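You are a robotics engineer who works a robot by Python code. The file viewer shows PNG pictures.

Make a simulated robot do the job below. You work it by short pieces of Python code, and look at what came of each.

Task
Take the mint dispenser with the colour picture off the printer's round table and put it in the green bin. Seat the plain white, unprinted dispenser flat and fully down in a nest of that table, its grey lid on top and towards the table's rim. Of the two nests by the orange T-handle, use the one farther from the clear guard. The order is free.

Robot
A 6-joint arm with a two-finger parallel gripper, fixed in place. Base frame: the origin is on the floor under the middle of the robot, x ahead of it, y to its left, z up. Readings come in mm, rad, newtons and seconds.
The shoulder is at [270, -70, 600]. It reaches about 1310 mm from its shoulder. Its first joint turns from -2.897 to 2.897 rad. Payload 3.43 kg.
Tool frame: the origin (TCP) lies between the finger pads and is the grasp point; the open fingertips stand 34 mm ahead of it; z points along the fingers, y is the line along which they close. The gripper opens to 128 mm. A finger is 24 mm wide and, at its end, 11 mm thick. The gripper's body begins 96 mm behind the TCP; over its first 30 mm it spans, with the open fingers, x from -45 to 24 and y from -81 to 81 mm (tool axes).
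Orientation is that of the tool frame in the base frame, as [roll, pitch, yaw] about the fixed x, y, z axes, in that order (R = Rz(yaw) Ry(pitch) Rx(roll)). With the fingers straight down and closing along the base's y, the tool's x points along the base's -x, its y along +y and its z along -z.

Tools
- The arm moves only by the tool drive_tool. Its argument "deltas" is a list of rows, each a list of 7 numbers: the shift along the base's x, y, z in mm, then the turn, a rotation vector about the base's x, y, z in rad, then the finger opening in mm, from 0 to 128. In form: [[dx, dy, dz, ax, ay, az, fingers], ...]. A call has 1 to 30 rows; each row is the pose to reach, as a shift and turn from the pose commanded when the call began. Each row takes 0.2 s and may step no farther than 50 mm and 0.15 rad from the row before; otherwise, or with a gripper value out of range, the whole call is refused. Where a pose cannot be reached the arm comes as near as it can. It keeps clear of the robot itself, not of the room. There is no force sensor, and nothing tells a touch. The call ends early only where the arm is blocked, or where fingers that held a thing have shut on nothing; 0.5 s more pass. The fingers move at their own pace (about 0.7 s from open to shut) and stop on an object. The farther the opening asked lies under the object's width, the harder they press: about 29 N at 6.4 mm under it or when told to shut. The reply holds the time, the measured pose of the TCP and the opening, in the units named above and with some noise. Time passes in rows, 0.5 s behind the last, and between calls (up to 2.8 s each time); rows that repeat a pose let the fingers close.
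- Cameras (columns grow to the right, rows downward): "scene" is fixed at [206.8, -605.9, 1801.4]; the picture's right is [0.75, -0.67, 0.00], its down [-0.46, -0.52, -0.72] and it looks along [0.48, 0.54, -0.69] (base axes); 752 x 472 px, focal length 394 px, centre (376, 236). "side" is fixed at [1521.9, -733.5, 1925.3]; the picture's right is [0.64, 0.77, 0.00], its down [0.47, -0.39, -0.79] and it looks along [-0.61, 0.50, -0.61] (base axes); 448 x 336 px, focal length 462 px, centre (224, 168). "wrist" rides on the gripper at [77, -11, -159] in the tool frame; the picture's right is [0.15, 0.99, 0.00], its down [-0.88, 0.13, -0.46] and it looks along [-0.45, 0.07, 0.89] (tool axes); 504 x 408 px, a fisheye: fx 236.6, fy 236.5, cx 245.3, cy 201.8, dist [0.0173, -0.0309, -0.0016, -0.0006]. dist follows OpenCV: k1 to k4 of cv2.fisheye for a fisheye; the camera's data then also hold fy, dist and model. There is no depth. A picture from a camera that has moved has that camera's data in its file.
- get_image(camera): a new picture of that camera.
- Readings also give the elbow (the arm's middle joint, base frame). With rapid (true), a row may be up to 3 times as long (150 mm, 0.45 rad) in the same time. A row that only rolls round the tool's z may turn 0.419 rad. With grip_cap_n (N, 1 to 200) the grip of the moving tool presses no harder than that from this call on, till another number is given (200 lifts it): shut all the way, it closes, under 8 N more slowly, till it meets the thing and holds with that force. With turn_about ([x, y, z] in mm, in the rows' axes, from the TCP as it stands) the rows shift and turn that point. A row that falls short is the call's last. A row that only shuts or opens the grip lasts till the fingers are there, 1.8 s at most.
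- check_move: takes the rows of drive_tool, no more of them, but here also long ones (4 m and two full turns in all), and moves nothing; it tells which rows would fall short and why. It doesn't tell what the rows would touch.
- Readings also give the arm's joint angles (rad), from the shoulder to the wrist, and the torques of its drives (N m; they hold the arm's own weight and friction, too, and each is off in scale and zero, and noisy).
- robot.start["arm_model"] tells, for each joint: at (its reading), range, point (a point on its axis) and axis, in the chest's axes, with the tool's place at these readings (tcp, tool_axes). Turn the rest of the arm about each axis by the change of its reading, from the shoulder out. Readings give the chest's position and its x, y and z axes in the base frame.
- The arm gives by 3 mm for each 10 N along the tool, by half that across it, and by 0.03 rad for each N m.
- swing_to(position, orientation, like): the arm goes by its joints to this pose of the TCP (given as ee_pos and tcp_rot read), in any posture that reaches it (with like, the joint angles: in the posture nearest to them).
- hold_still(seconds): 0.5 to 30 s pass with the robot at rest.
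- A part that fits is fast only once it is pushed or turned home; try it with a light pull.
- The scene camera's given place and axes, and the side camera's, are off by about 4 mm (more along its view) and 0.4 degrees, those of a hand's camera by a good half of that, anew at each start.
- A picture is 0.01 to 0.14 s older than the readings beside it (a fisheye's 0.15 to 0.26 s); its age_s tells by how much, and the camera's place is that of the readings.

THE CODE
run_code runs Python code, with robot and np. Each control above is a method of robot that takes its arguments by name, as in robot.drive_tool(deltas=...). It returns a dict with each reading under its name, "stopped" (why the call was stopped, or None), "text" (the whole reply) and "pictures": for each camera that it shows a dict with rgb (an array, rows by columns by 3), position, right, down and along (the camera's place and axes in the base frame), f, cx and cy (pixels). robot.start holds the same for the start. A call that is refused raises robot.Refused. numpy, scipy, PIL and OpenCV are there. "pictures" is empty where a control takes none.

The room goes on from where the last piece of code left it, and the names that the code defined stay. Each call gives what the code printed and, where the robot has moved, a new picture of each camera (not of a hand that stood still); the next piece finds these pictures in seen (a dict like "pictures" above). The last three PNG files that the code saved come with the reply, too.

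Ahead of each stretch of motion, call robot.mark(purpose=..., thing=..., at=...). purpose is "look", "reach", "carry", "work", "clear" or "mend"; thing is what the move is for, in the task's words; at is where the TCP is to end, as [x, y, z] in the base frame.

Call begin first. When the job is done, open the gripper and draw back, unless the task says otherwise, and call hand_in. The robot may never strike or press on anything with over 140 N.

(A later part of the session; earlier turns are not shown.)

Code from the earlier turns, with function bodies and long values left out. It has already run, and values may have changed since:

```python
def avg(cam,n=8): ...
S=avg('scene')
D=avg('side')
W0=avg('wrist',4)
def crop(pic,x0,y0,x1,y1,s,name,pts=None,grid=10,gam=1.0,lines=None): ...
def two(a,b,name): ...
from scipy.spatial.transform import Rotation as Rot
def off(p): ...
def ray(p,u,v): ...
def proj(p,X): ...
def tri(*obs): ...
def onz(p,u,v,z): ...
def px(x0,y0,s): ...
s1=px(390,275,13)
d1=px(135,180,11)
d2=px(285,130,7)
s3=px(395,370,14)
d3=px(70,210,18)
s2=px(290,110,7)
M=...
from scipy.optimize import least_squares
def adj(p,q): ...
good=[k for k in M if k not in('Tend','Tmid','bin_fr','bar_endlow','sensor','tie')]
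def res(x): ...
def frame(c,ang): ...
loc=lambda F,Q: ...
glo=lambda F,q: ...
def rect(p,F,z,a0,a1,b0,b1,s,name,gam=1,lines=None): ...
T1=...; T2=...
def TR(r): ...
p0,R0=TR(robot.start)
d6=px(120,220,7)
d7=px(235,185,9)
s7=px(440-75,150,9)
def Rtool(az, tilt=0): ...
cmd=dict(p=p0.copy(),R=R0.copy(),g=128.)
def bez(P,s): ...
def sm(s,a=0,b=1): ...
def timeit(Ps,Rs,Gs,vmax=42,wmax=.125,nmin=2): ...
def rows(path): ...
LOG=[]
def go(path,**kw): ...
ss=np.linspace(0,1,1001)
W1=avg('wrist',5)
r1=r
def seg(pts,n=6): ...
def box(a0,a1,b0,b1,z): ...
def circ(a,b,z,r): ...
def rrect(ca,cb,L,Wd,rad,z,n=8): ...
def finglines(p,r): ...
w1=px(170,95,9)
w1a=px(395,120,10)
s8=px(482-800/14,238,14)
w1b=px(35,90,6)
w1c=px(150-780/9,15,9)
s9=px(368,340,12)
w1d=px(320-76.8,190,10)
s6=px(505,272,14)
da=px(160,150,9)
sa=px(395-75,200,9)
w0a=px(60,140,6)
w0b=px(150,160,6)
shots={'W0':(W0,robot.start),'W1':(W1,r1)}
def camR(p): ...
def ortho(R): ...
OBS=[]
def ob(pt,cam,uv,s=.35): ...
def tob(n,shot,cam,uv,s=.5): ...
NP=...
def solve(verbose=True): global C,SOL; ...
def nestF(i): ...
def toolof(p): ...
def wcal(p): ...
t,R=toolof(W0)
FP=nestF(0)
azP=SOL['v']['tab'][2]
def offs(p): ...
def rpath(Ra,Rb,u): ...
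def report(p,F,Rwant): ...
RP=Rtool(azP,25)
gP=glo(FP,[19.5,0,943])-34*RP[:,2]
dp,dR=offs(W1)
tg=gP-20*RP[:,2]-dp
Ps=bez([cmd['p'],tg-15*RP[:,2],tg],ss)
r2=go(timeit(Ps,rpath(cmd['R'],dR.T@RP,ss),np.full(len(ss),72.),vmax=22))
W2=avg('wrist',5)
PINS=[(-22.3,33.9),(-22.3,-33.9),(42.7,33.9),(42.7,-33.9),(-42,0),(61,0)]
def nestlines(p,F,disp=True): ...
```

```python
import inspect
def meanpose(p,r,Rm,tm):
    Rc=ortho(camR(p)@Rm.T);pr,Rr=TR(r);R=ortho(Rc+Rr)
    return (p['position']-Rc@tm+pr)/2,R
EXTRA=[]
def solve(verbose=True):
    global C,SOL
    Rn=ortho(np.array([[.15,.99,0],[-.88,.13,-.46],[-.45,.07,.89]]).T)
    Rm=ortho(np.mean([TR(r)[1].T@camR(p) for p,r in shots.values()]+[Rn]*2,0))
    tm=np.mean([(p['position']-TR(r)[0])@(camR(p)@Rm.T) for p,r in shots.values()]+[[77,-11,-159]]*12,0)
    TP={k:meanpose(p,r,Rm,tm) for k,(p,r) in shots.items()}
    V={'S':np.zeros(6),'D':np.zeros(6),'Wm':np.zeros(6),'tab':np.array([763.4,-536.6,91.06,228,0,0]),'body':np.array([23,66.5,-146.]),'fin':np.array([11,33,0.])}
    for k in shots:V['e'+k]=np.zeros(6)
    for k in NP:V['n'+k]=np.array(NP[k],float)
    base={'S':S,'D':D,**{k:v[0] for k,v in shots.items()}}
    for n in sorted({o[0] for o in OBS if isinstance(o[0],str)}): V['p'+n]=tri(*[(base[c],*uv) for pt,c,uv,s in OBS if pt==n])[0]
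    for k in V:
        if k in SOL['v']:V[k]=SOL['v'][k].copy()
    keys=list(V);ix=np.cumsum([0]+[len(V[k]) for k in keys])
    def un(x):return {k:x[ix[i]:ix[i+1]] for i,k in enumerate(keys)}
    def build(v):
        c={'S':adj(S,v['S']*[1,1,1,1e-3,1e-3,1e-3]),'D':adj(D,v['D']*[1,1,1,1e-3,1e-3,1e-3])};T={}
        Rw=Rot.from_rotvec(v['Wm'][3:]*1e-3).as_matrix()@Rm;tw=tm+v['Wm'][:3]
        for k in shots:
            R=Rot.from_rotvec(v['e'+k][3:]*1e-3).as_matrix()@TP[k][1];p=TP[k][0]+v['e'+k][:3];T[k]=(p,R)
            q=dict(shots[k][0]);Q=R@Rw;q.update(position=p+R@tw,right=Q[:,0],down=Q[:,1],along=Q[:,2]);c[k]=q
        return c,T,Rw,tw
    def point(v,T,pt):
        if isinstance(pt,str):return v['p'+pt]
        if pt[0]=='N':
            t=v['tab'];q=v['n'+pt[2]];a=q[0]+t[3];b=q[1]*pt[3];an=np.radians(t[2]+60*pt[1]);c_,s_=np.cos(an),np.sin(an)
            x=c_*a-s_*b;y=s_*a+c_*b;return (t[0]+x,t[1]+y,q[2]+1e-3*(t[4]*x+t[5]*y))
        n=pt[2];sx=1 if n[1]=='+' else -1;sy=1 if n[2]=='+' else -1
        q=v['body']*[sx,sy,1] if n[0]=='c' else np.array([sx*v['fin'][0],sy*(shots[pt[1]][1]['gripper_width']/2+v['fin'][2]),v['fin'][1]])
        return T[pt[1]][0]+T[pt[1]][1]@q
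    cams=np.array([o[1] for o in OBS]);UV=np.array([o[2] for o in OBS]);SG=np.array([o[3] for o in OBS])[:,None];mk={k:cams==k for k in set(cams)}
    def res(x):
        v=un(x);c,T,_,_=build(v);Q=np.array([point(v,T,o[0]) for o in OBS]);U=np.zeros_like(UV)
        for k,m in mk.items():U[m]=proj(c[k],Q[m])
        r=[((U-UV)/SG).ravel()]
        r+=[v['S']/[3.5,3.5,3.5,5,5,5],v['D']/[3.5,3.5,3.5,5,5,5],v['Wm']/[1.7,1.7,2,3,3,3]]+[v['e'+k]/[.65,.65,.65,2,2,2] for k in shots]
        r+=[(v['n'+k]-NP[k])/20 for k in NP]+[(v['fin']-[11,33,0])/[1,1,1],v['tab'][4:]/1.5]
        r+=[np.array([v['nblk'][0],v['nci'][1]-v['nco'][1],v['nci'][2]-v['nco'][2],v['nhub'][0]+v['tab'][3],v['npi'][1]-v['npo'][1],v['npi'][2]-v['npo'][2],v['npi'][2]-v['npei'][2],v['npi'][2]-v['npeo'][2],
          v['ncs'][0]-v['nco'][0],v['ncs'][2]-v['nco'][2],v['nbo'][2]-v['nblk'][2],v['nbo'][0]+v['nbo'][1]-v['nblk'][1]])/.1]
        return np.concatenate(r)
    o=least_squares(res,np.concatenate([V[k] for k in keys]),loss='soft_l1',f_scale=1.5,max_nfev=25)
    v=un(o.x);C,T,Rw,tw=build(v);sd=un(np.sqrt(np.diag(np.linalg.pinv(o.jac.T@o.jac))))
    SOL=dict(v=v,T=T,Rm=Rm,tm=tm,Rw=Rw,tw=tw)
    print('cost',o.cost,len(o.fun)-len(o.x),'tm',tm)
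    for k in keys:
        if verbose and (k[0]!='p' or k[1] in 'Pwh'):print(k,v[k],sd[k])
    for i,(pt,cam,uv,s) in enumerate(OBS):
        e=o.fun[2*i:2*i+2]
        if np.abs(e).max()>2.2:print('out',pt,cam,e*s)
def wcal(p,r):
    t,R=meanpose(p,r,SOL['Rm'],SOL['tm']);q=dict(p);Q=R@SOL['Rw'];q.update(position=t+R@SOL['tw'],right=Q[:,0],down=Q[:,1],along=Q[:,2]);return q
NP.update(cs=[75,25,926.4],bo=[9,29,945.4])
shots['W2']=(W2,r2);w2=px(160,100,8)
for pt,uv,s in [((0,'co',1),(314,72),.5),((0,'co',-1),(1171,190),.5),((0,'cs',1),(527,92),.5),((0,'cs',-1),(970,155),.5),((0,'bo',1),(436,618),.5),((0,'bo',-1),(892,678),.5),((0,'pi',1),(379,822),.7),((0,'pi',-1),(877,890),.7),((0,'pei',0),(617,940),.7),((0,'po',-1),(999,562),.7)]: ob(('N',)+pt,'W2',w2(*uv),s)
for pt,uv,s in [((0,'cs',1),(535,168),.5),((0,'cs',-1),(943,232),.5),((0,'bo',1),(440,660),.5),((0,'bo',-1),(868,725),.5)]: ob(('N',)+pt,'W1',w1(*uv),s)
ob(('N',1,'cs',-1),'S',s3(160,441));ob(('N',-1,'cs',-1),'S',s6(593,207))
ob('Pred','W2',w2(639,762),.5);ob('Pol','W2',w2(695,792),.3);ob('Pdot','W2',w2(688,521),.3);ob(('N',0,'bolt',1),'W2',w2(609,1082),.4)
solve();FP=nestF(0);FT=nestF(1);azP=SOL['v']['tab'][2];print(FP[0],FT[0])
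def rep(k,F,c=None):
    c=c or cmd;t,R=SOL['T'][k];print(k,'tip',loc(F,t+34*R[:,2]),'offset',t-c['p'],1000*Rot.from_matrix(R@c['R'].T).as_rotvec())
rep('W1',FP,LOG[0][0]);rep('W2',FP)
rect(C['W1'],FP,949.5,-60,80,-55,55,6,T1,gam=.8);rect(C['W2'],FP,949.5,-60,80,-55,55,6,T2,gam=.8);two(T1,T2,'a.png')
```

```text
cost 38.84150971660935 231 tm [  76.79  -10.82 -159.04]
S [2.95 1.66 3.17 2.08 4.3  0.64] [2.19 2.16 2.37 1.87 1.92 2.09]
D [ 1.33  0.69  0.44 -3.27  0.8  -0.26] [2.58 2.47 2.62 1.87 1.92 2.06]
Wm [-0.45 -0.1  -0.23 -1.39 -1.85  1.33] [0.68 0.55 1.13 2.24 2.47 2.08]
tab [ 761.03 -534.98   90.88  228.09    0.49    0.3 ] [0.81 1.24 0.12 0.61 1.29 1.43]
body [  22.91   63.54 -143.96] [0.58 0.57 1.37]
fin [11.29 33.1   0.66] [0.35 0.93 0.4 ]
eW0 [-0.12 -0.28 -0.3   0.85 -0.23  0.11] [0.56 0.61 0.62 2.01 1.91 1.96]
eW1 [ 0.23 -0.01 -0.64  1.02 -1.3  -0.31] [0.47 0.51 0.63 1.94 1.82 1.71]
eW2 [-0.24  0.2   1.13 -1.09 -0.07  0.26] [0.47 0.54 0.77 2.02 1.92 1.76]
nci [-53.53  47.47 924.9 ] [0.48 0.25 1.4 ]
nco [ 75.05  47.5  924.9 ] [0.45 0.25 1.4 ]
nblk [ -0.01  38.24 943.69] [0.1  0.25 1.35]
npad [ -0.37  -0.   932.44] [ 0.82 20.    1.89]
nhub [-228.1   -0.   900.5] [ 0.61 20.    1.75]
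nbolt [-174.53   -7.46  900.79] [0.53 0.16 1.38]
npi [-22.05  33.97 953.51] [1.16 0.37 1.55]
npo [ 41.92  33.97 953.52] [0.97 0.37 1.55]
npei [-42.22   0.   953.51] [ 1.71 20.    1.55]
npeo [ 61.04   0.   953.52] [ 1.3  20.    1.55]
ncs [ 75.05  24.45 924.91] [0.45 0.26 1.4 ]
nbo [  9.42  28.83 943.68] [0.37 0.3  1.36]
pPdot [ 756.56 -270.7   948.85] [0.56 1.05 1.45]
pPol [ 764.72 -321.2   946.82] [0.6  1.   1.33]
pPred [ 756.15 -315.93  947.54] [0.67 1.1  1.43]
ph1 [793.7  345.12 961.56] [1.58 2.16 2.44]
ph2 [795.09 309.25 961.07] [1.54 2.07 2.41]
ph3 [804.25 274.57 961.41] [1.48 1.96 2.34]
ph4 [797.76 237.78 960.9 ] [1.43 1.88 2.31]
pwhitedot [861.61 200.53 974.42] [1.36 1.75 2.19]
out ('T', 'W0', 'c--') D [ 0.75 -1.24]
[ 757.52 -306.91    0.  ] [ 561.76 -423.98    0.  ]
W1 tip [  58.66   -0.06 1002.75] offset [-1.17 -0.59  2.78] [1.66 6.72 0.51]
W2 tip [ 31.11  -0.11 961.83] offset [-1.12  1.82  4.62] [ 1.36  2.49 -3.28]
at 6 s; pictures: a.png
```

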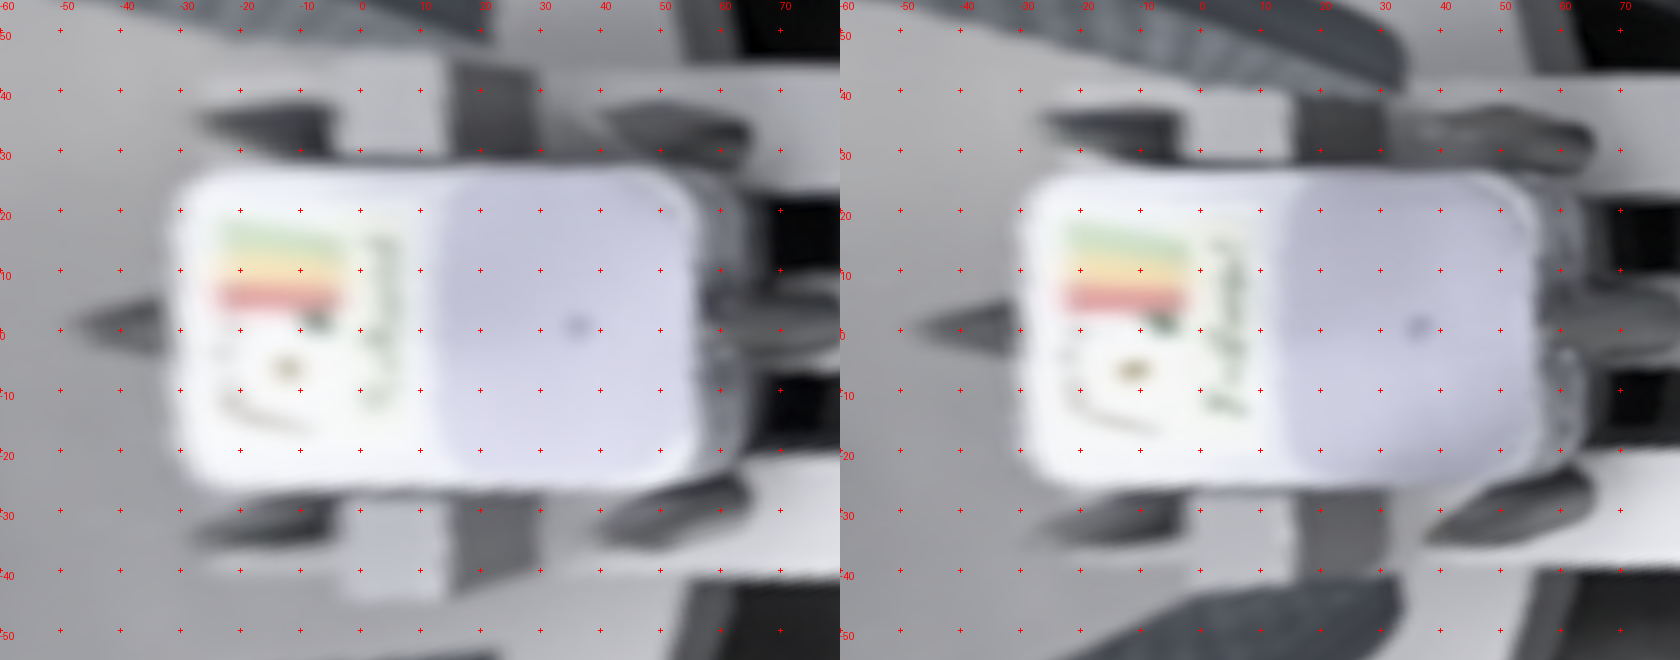

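```python
def line(tg,g=None,R=None,vmax=15,**kw):
    g=cmd['g'] if g is None else g;R=cmd['R'] if R is None else R
    return timeit(bez([cmd['p'],tg],ss),rpath(cmd['R'],R,ss),np.full(len(ss),float(g)),vmax=vmax,**kw)
r3=go(line(cmd['p']+FP[1]@[-11.6,0.2,-20.3],vmax=16))
W3=avg('wrist',5);Sc=avg('scene',4);Dc=avg('side',4)
t,R=meanpose(W3,r3,SOL['Rm'],SOL['tm']);print(loc(FP,t+34*R[:,2]))
crop(W3,160,100,320,240,8,'a.png',gam=.75,lines=nestlines(wcal(W3,r3),FP)[:3])
crop(Dc,140,210,210,285,11,T1);crop(Sc,420,275,495,350,11,T2);two(T1,T2,'b.png')
```

```text
time_s: 7.1
ee_pos: [756.5, -274.0, 970.7]
tcp_rot: [3.136, 0.434, 1.579]
gripper_width: 73.3
joint angles: [0.197, -0.072, 0.0, 1.679, -0.428, 1.445, 1.4]
joint torques: [2.83, -18.59, -3.11, -15.61, -0.2, -0.56, 1.17]
elbow: [274.0, -70.0, 1174.4]
joints allow a turn about the tool's z of: [1.571, -4.363]
chest position: [270.9, -0.8, 597.9]
chest axes: [[1.0, 0.0, -0.0015], [0.0, 1.0, 0.0009], [0.0015, -0.0009, 1.0]]
stopped None err [-1.48  0.88  2.96] [ 2.52  1.45 -3.  ]
[ 18.92  -0.25 940.03]
at 7 s; pictures: scene, wrist, side, a.png, b.png
```

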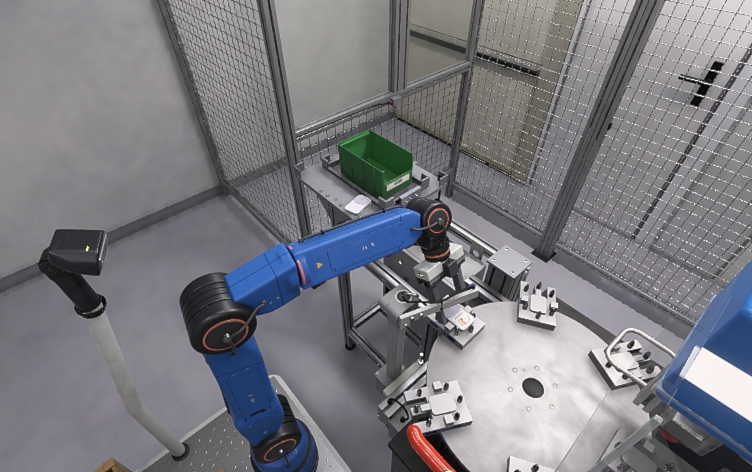

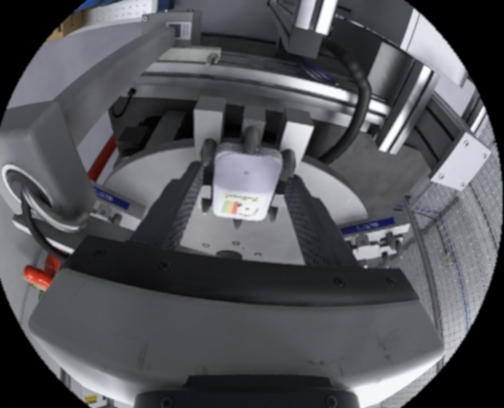

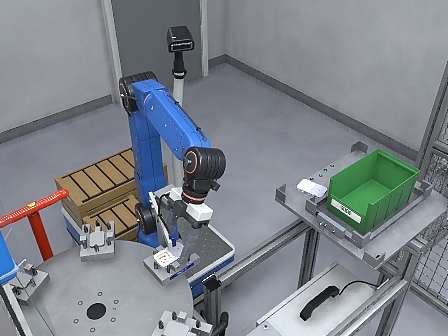

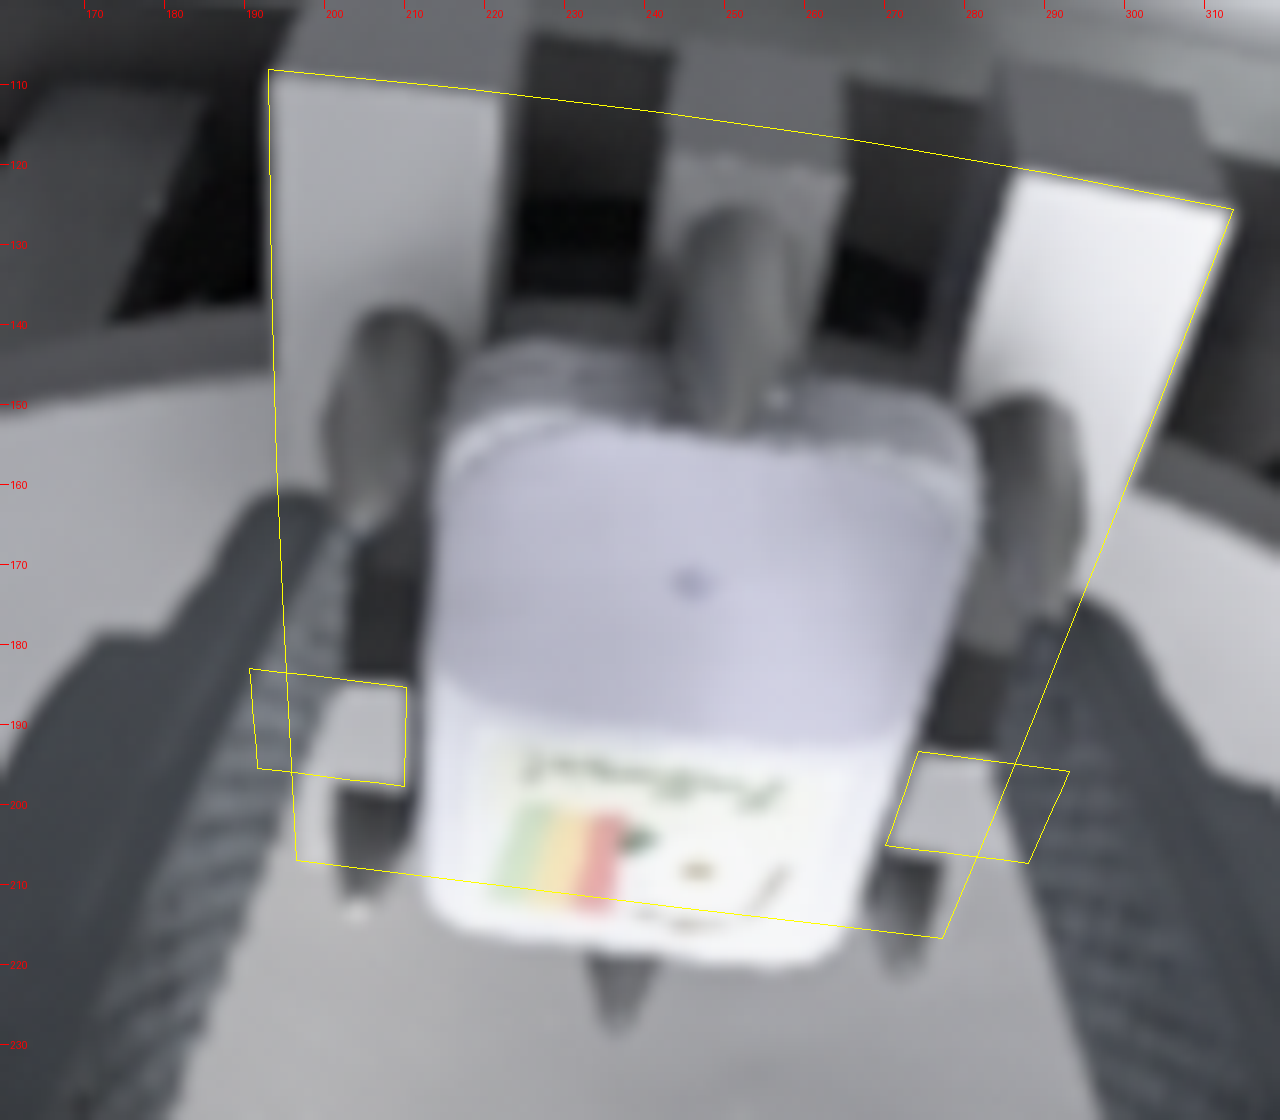

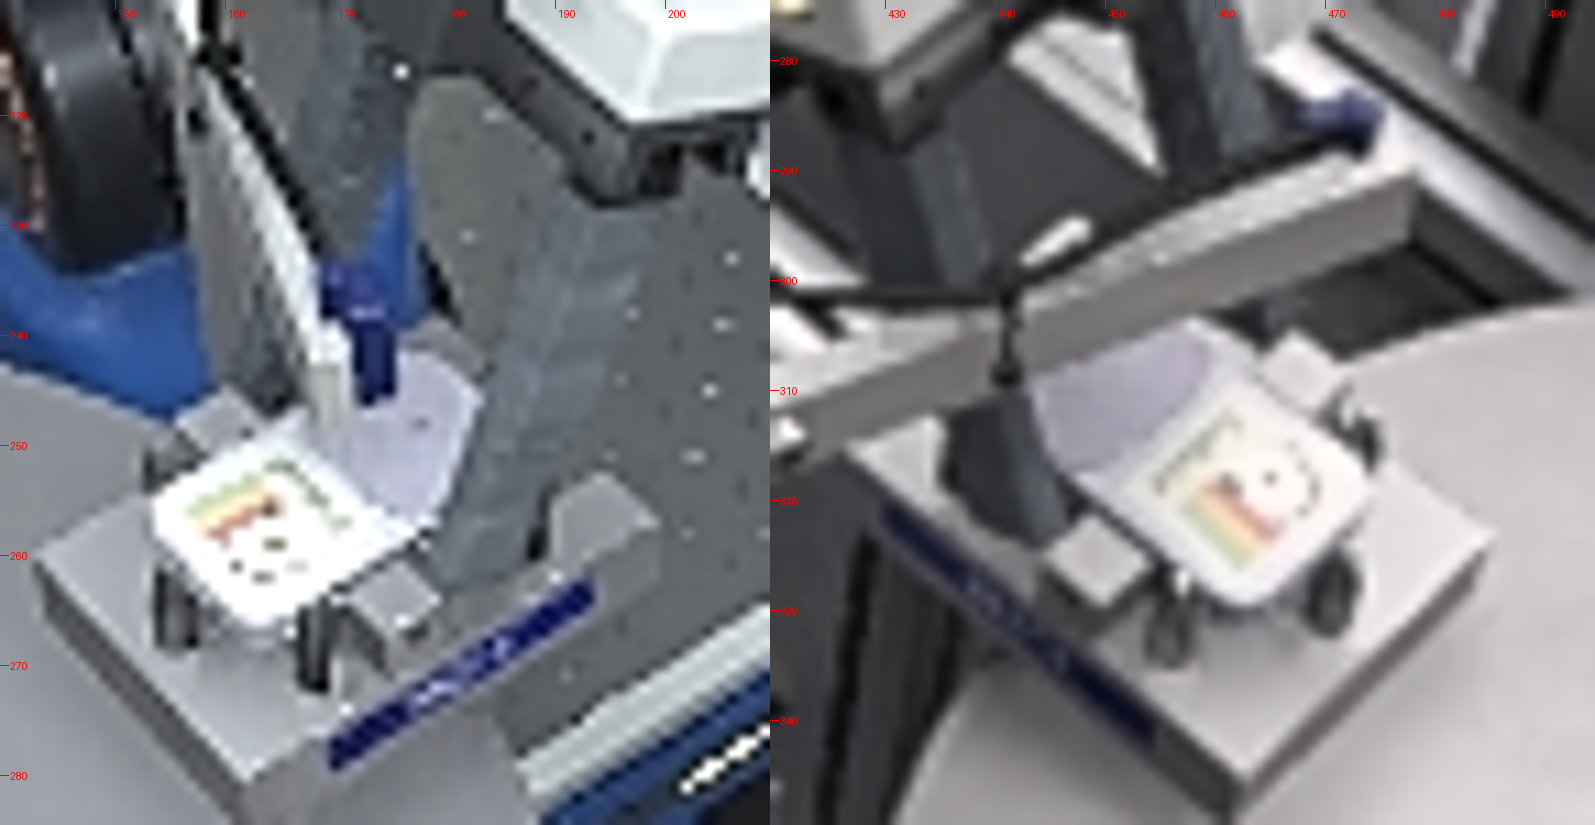

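```python
r4=go([(cmd['p'],cmd['R'],0.)],grip_cap_n=20)
W4=avg('wrist',5)
crop(W4,160,100,320,240,8,'a.png',gam=.75)
wv=px(120,60,5)
def plane(p,a,b):
    o,d=ray(p,*a);_,e=ray(p,*b);n=np.cross(d,e);return n/np.linalg.norm(n),o
# bar: lower edge of outer face seen in W1, top outer edge, cable
for name,uvs in [('low',[(385,730),(540,780),(680,826)]),('topout',[(340,843),(520,897),(680,948)]),('topin',[(325,868),(520,927),(670,975)]),('cable',[(325,880),(520,968)]),('sens',[(707,822),(776,842),(776,968),(700,950)])]:
    for z in ([1005,1010,1015] if name=='low' else [1036] if name!='sens' else [1010,1046]):
        print(name,z,[loc(FP,onz(C['W1'],*wv(*u),z))[:2] for u in uvs])
for z in (1005,1010,1015): print('S low inner',z,[loc(FP,onz(C['S'],*s1(*u),z))[:2] for u in [(650,470),(890,378),(1140,283)]])
for k in ['bar0','tie','bar_end','bar_endlow','sensor']: print(k,loc(FP,tri((C['S'],*M[k][0]),(C['D'],*M[k][1]))[0]))
```

```text
time_s: 8.9
ee_pos: [756.0, -273.8, 970.4]
tcp_rot: [3.134, 0.435, 1.578]
gripper_width: 53.5
joint angles: [0.197, -0.073, 0.0, 1.682, -0.429, 1.442, 1.401]
joint torques: [1.84, -17.28, -3.41, -16.89, -0.11, -0.46, 1.19]
elbow: [272.3, -72.3, 1175.3]
joints allow a turn about the tool's z of: [1.571, -4.363]
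chest position: [270.9, -0.9, 597.9]
chest axes: [[1.0, 0.0, -0.0014], [0.0, 1.0, 0.0009], [0.0014, -0.0009, 1.0]]
stopped None err [-1.98  1.08  2.66] [ 1.53 -0.38 -3.15]
low 1005 [array([12.39, 43.21]), array([ 2.13, 10.24]), array([ -8.48, -21.65])]
low 1010 [array([19.37, 42.05]), array([ 9.48, 10.24]), array([ -0.76, -20.51])]
low 1015 [array([26.35, 40.89]), array([16.82, 10.25]), array([  6.96, -19.37])]
topout 1036 [array([17.71, 45.85]), array([ 6.72, 11.11]), array([ -6.45, -22.65])]
topin 1036 [array([ 7.15, 49.58]), array([-5.98, 10.35]), array([-19.76, -22.82])]
cable 1036 [array([ 2.22, 49.98]), array([-25.51,   9.21])]
sens 1010 [array([  2.11, -25.81]), array([ -2.3 , -41.88]), array([-62.79, -56.86]), array([-57.27, -35.61])]
sens 1046 [array([ 56.95, -16.21]), array([ 53.7 , -28.03]), array([  9.22, -39.04]), array([ 13.28, -23.42])]
S low inner 1005 [array([22.08, 59.54]), array([ 4.9 , 10.02]), array([-13.68, -43.05])]
S low inner 1010 [array([20.13, 62.62]), array([ 3.07, 13.41]), array([-15.4 , -39.33])]
S low inner 1015 [array([18.19, 65.7 ]), array([ 1.23, 16.8 ]), array([-17.12, -35.6 ])]
bar0 [  59.17  160.68 1039.57]
tie [  22.48   59.92 1043.24]
bar_end [ -11.49  -37.7  1036.04]
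bar_endlow [ -15.9   -38.15 1014.63]
sensor [   2.78  -33.16 1047.94]
at 9 s; pictures: scene, wrist, side, a.png
```

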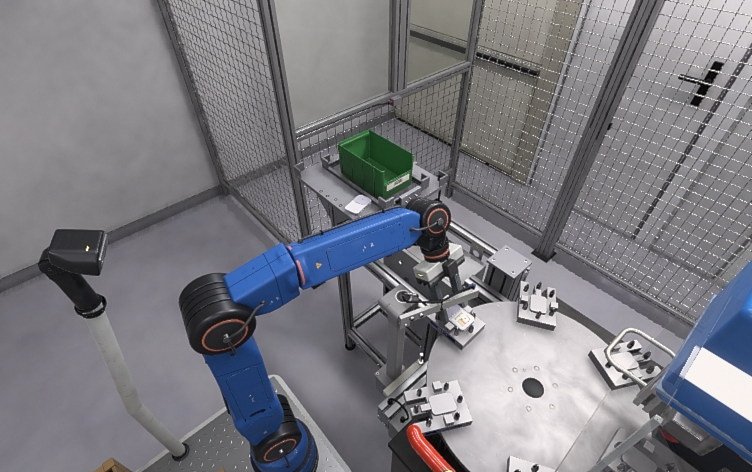

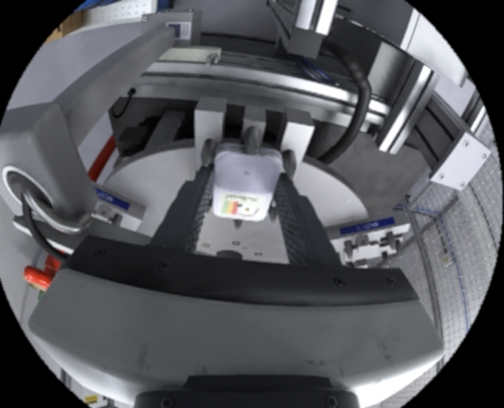

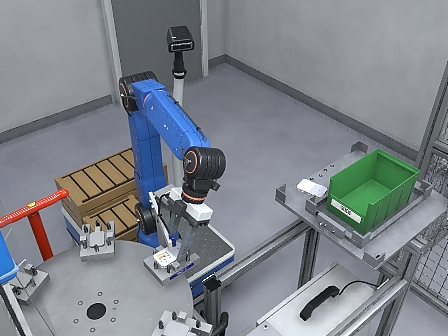

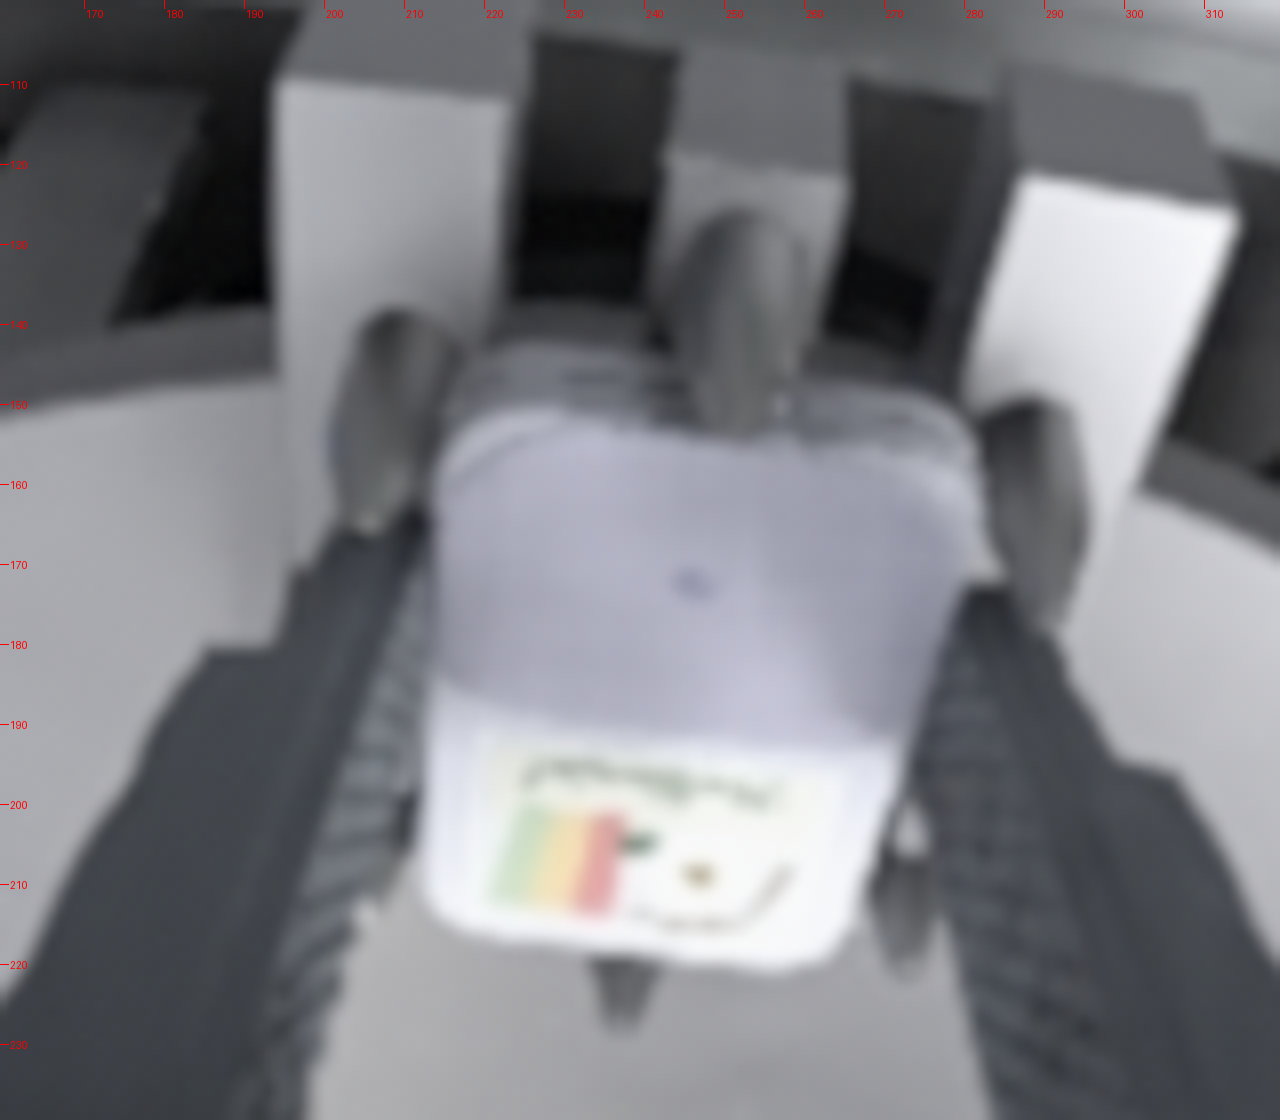

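```python
for k in ['bin_bl','bin_br','bin_fl','bin_fr','lab_tl','lab_br']: print(k,SOL['v'].get('p'+k,tri((C['S'],*M[k][0]),(C['D'],*M[k][1]))[0]))
for z in (960,963,966,969): print(z,onz(C['S'],*s2(556,335),z),onz(C['D'],*d2(607,343),z))
o_,d_=ray(C['D'],*d2(440,525));print('front wall top',o_+d_*(165-o_[1])/d_[1])
c0=cmd['p'].copy();tip0=glo(FP,[19,0,940.2]);toC=c0-tip0
lift=[(0,3),(0,9),(0.3,16),(1.5,23),(7,29),(21,34),(44,40)]
path=[(c0+FP[1]@[a,0,h],cmd['R'],0.) for a,h in lift]
st=path[-1][0]-toC
binpre=np.array([990,270,1000.])
Ps=bez([st,st+[0,110,28],[990,-60,1060],[990,120,1090],[990,270,1105],binpre],ss)
L=np.r_[0,np.cumsum(np.linalg.norm(np.diff(Ps,axis=0),axis=1))]
v=np.array([32,40]+[45]*11+[40,34,28,21,14,7.]);print(L[-1],v.sum())
idx=np.clip(np.searchsorted(L,np.cumsum(v)/v.sum()*L[-1]),0,1000)
RB=Rtool(90,23.5);Rs=rpath(cmd['R'],RB,ss)
path+=[(Ps[i]+toC,Rs[i],0.) for i in idx]
for p,R,g in path:print(p-toC)
print(len(path),robot.check_move(deltas=rows(path))['text'])
```

```text
bin_bl [ 916.82  393.31 1077.96]
bin_br [1063.6   395.4  1076.87]
bin_fl [ 917.33  165.7  1077.41]
bin_fr [1063.32  166.77 1076.49]
lab_tl [ 937.4   163.56 1013.31]
lab_br [1043.12  163.43  989.56]
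960 [1058.81  392.25  960.  ] [923.23 390.73 960.  ]
963 [1055.8   388.71  963.  ] [925.09 387.24 963.  ]
966 [1052.78  385.17  966.  ] [926.95 383.75 966.  ]
969 [1049.76  381.63  969.  ] [928.82 380.26 969.  ]
front wall top [ 991.44  165.   1024.48]
631.0146193414896 711.0
[ 757.23 -287.91  943.2 ]
[ 757.23 -287.91  949.2 ]
[ 757.23 -287.61  956.2 ]
[ 757.21 -286.41  963.2 ]
[ 757.13 -280.91  969.2 ]
[ 756.91 -266.91  974.2 ]
[ 756.56 -243.92  980.2 ]
[ 761.83 -217.15  987.74]
[ 778.37 -187.12  997.55]
[ 802.07 -157.08 1008.09]
[ 828.04 -127.81 1018.38]
[ 853.58  -99.01 1028.09]
[ 878.54  -68.93 1037.51]
[ 901.8   -37.54 1046.42]
[ 922.6    -4.98 1054.55]
[ 941.1    29.77 1061.9 ]
[ 956.48   65.64 1067.95]
[ 969.14  103.92 1072.41]
[ 978.4   142.28 1074.32]
[ 984.79  181.52 1072.52]
[ 988.21  216.41 1065.61]
[ 989.59  243.56 1052.9 ]
[ 989.95  260.58 1035.54]
[ 990.    267.9  1018.27]
[ 990.    269.79 1006.13]
[ 990.  270. 1000.]
26 would fall short: row 17, 18, 19, 20, 21, 22, 23, 24, 25, 26 (row 17: joint 5 at its end (1 is at the shoulder); short by 40.0 mm and 0.017 rad; no clear posture reaches the last pose from here; it does with the tool turned by [0.367, -0.332, 0.14] rad about the base axes)
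at 9 s; pictures: scene, wrist, side
```

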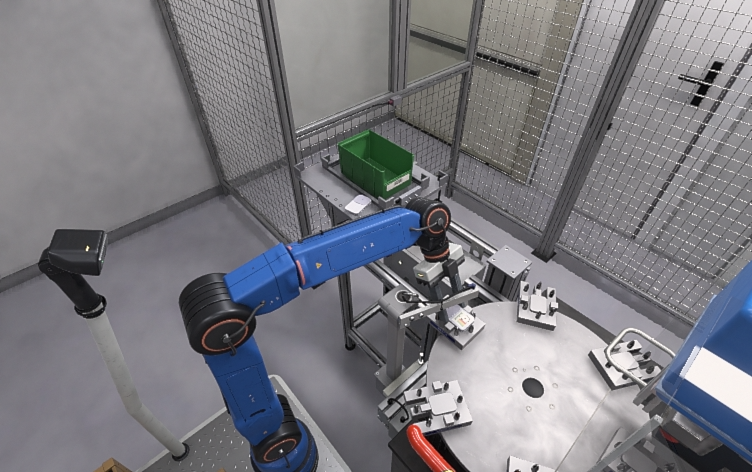

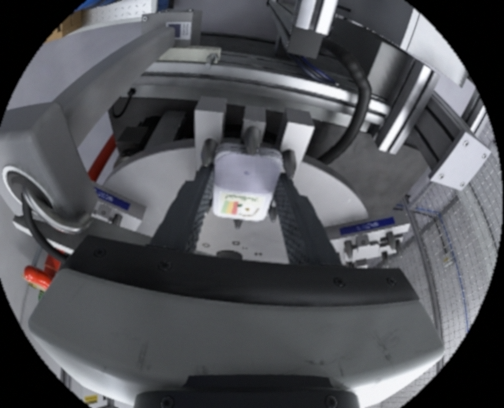

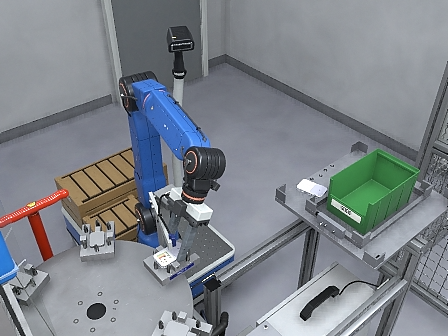

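```python
dpo=cmd['p']-(tip0-34*cmd['R'][:,2]);print(dpo)   # commanded minus true
def tcpof(tip,R):return np.array(tip)-34*R[:,2]+dpo
path=[(c0+FP[1]@[a,0,h],cmd['R'],0.) for a,h in lift]
binpre=np.array([987,265,1005.])
Ps=bez([st,st+[0,105,28],[900,-30,1080],[965,190,1170],[978,272,1160],binpre],ss)
L=np.r_[0,np.cumsum(np.linalg.norm(np.diff(Ps,axis=0),axis=1))]
v=np.array([31,39]+[44]*10+[40,36,32,28,22,14,7.]);print(L[-1],v.sum())
u=np.cumsum(v)/v.sum();idx=np.clip(np.searchsorted(L,u*L[-1]),0,1000)
wr=np.array([.3,.7]+[1]*11+[.7,.35,0,0,0,0]);ur=np.cumsum(wr)/wr.sum()
for i,a,b in zip(idx,ur,u):
    R=Rtool(90.9+(180-90.9)*a,25-4.5*sm(b,.75,1));path.append((tcpof(Ps[i],R),R,0.))
for p,R,g in path:print(p-dpo+34*R[:,2])
print(len(path),robot.check_move(deltas=rows(path))['text'])
```

```text
[ 1.14 -1.35 -3.27]
664.9663619838448 689.0
[ 757.23 -287.91  943.2 ]
[ 757.23 -287.91  949.2 ]
[ 757.23 -287.61  956.2 ]
[ 757.21 -286.41  963.2 ]
[ 757.13 -280.91  969.2 ]
[ 756.91 -266.91  974.2 ]
[ 756.56 -243.92  980.2 ]
[ 760.4  -215.3   988.99]
[ 772.37 -181.69 1001.63]
[ 790.05 -146.06 1016.6 ]
[ 809.5  -111.35 1031.83]
[ 829.08  -77.49 1046.72]
[ 848.8   -43.03 1061.5 ]
[ 868.29   -7.73 1075.92]
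[ 886.98   27.89 1089.42]
[ 905.09   64.62 1101.84]
[ 922.07  101.63 1112.28]
[ 938.45  140.36 1120.03]
[ 953.7   179.8  1122.65]
[ 966.25  215.23 1116.58]
[ 975.66  243.11 1098.31]
[ 981.09  257.97 1072.4 ]
[ 984.11  263.88 1045.77]
[ 985.75  265.29 1024.88]
[ 986.64  265.22 1011.11]
[ 987.  265. 1005.]
26 every row is in reach
at 9 s; pictures: scene, wrist, side
```

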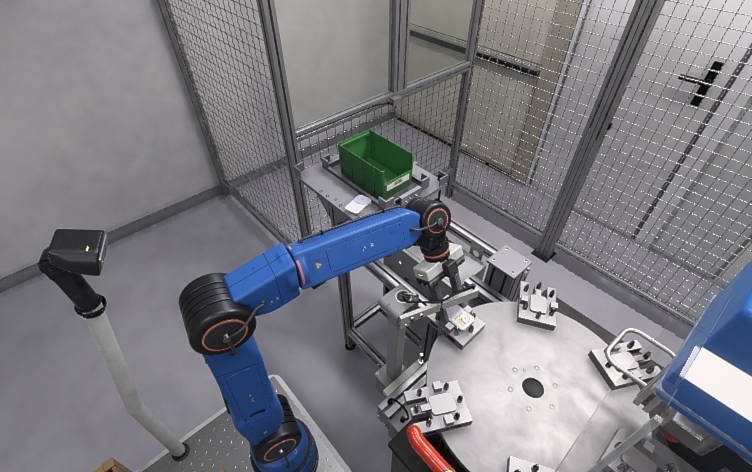

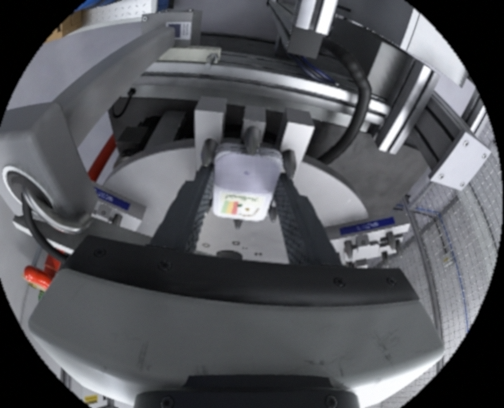

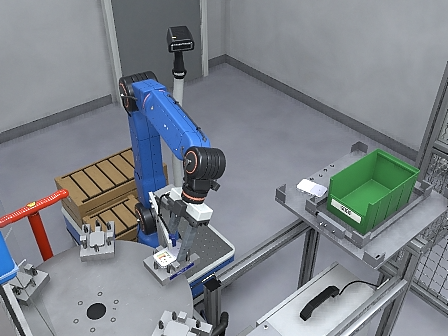

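```python
robot.mark(purpose='carry',thing='mint dispenser with the colour picture',at=[978.,265.,1007.])
r5=go(path)
W5=avg('wrist',5);Sd=avg('scene',4);Dd=avg('side',4)
t,R=meanpose(W5,r5,SOL['Rm'],SOL['tm']);print(t+34*R[:,2],t-cmd['p'])
crop(W5,0,0,504,408,3,'a.png',gam=.75,grid=20)
crop(Dd,290,90,430,250,6,T1);crop(Sd,325,80,430,240,6,T2);two(T1,T2,'b.png')
```

```text
time_s: 15.0
ee_pos: [974.6, 261.6, 1037.0]
tcp_rot: [-3.14, 0.356, 3.14]
gripper_width: 53.5
joint angles: [-0.496, 0.339, 0.0, 1.014, -0.169, 1.473, 0.489]
joint torques: [2.27, -37.28, -2.19, -15.28, 0.33, -0.8, 1.11]
elbow: [474.6, 43.1, 1126.1]
joints allow a turn about the tool's z of: [2.443, -3.491]
chest position: [270.5, -0.7, 597.5]
chest axes: [[1.0, 0.0, -0.0018], [0.0, 1.0, -0.0002], [0.0018, 0.0002, 1.0]]
stopped None err [-1.63 -2.05  3.42] [-1.49  1.79 -2.15]
[ 987.36  261.1  1004.65] [-0.72 -2.46  2.94]
at 15 s; pictures: scene, wrist, side, a.png, b.png
```

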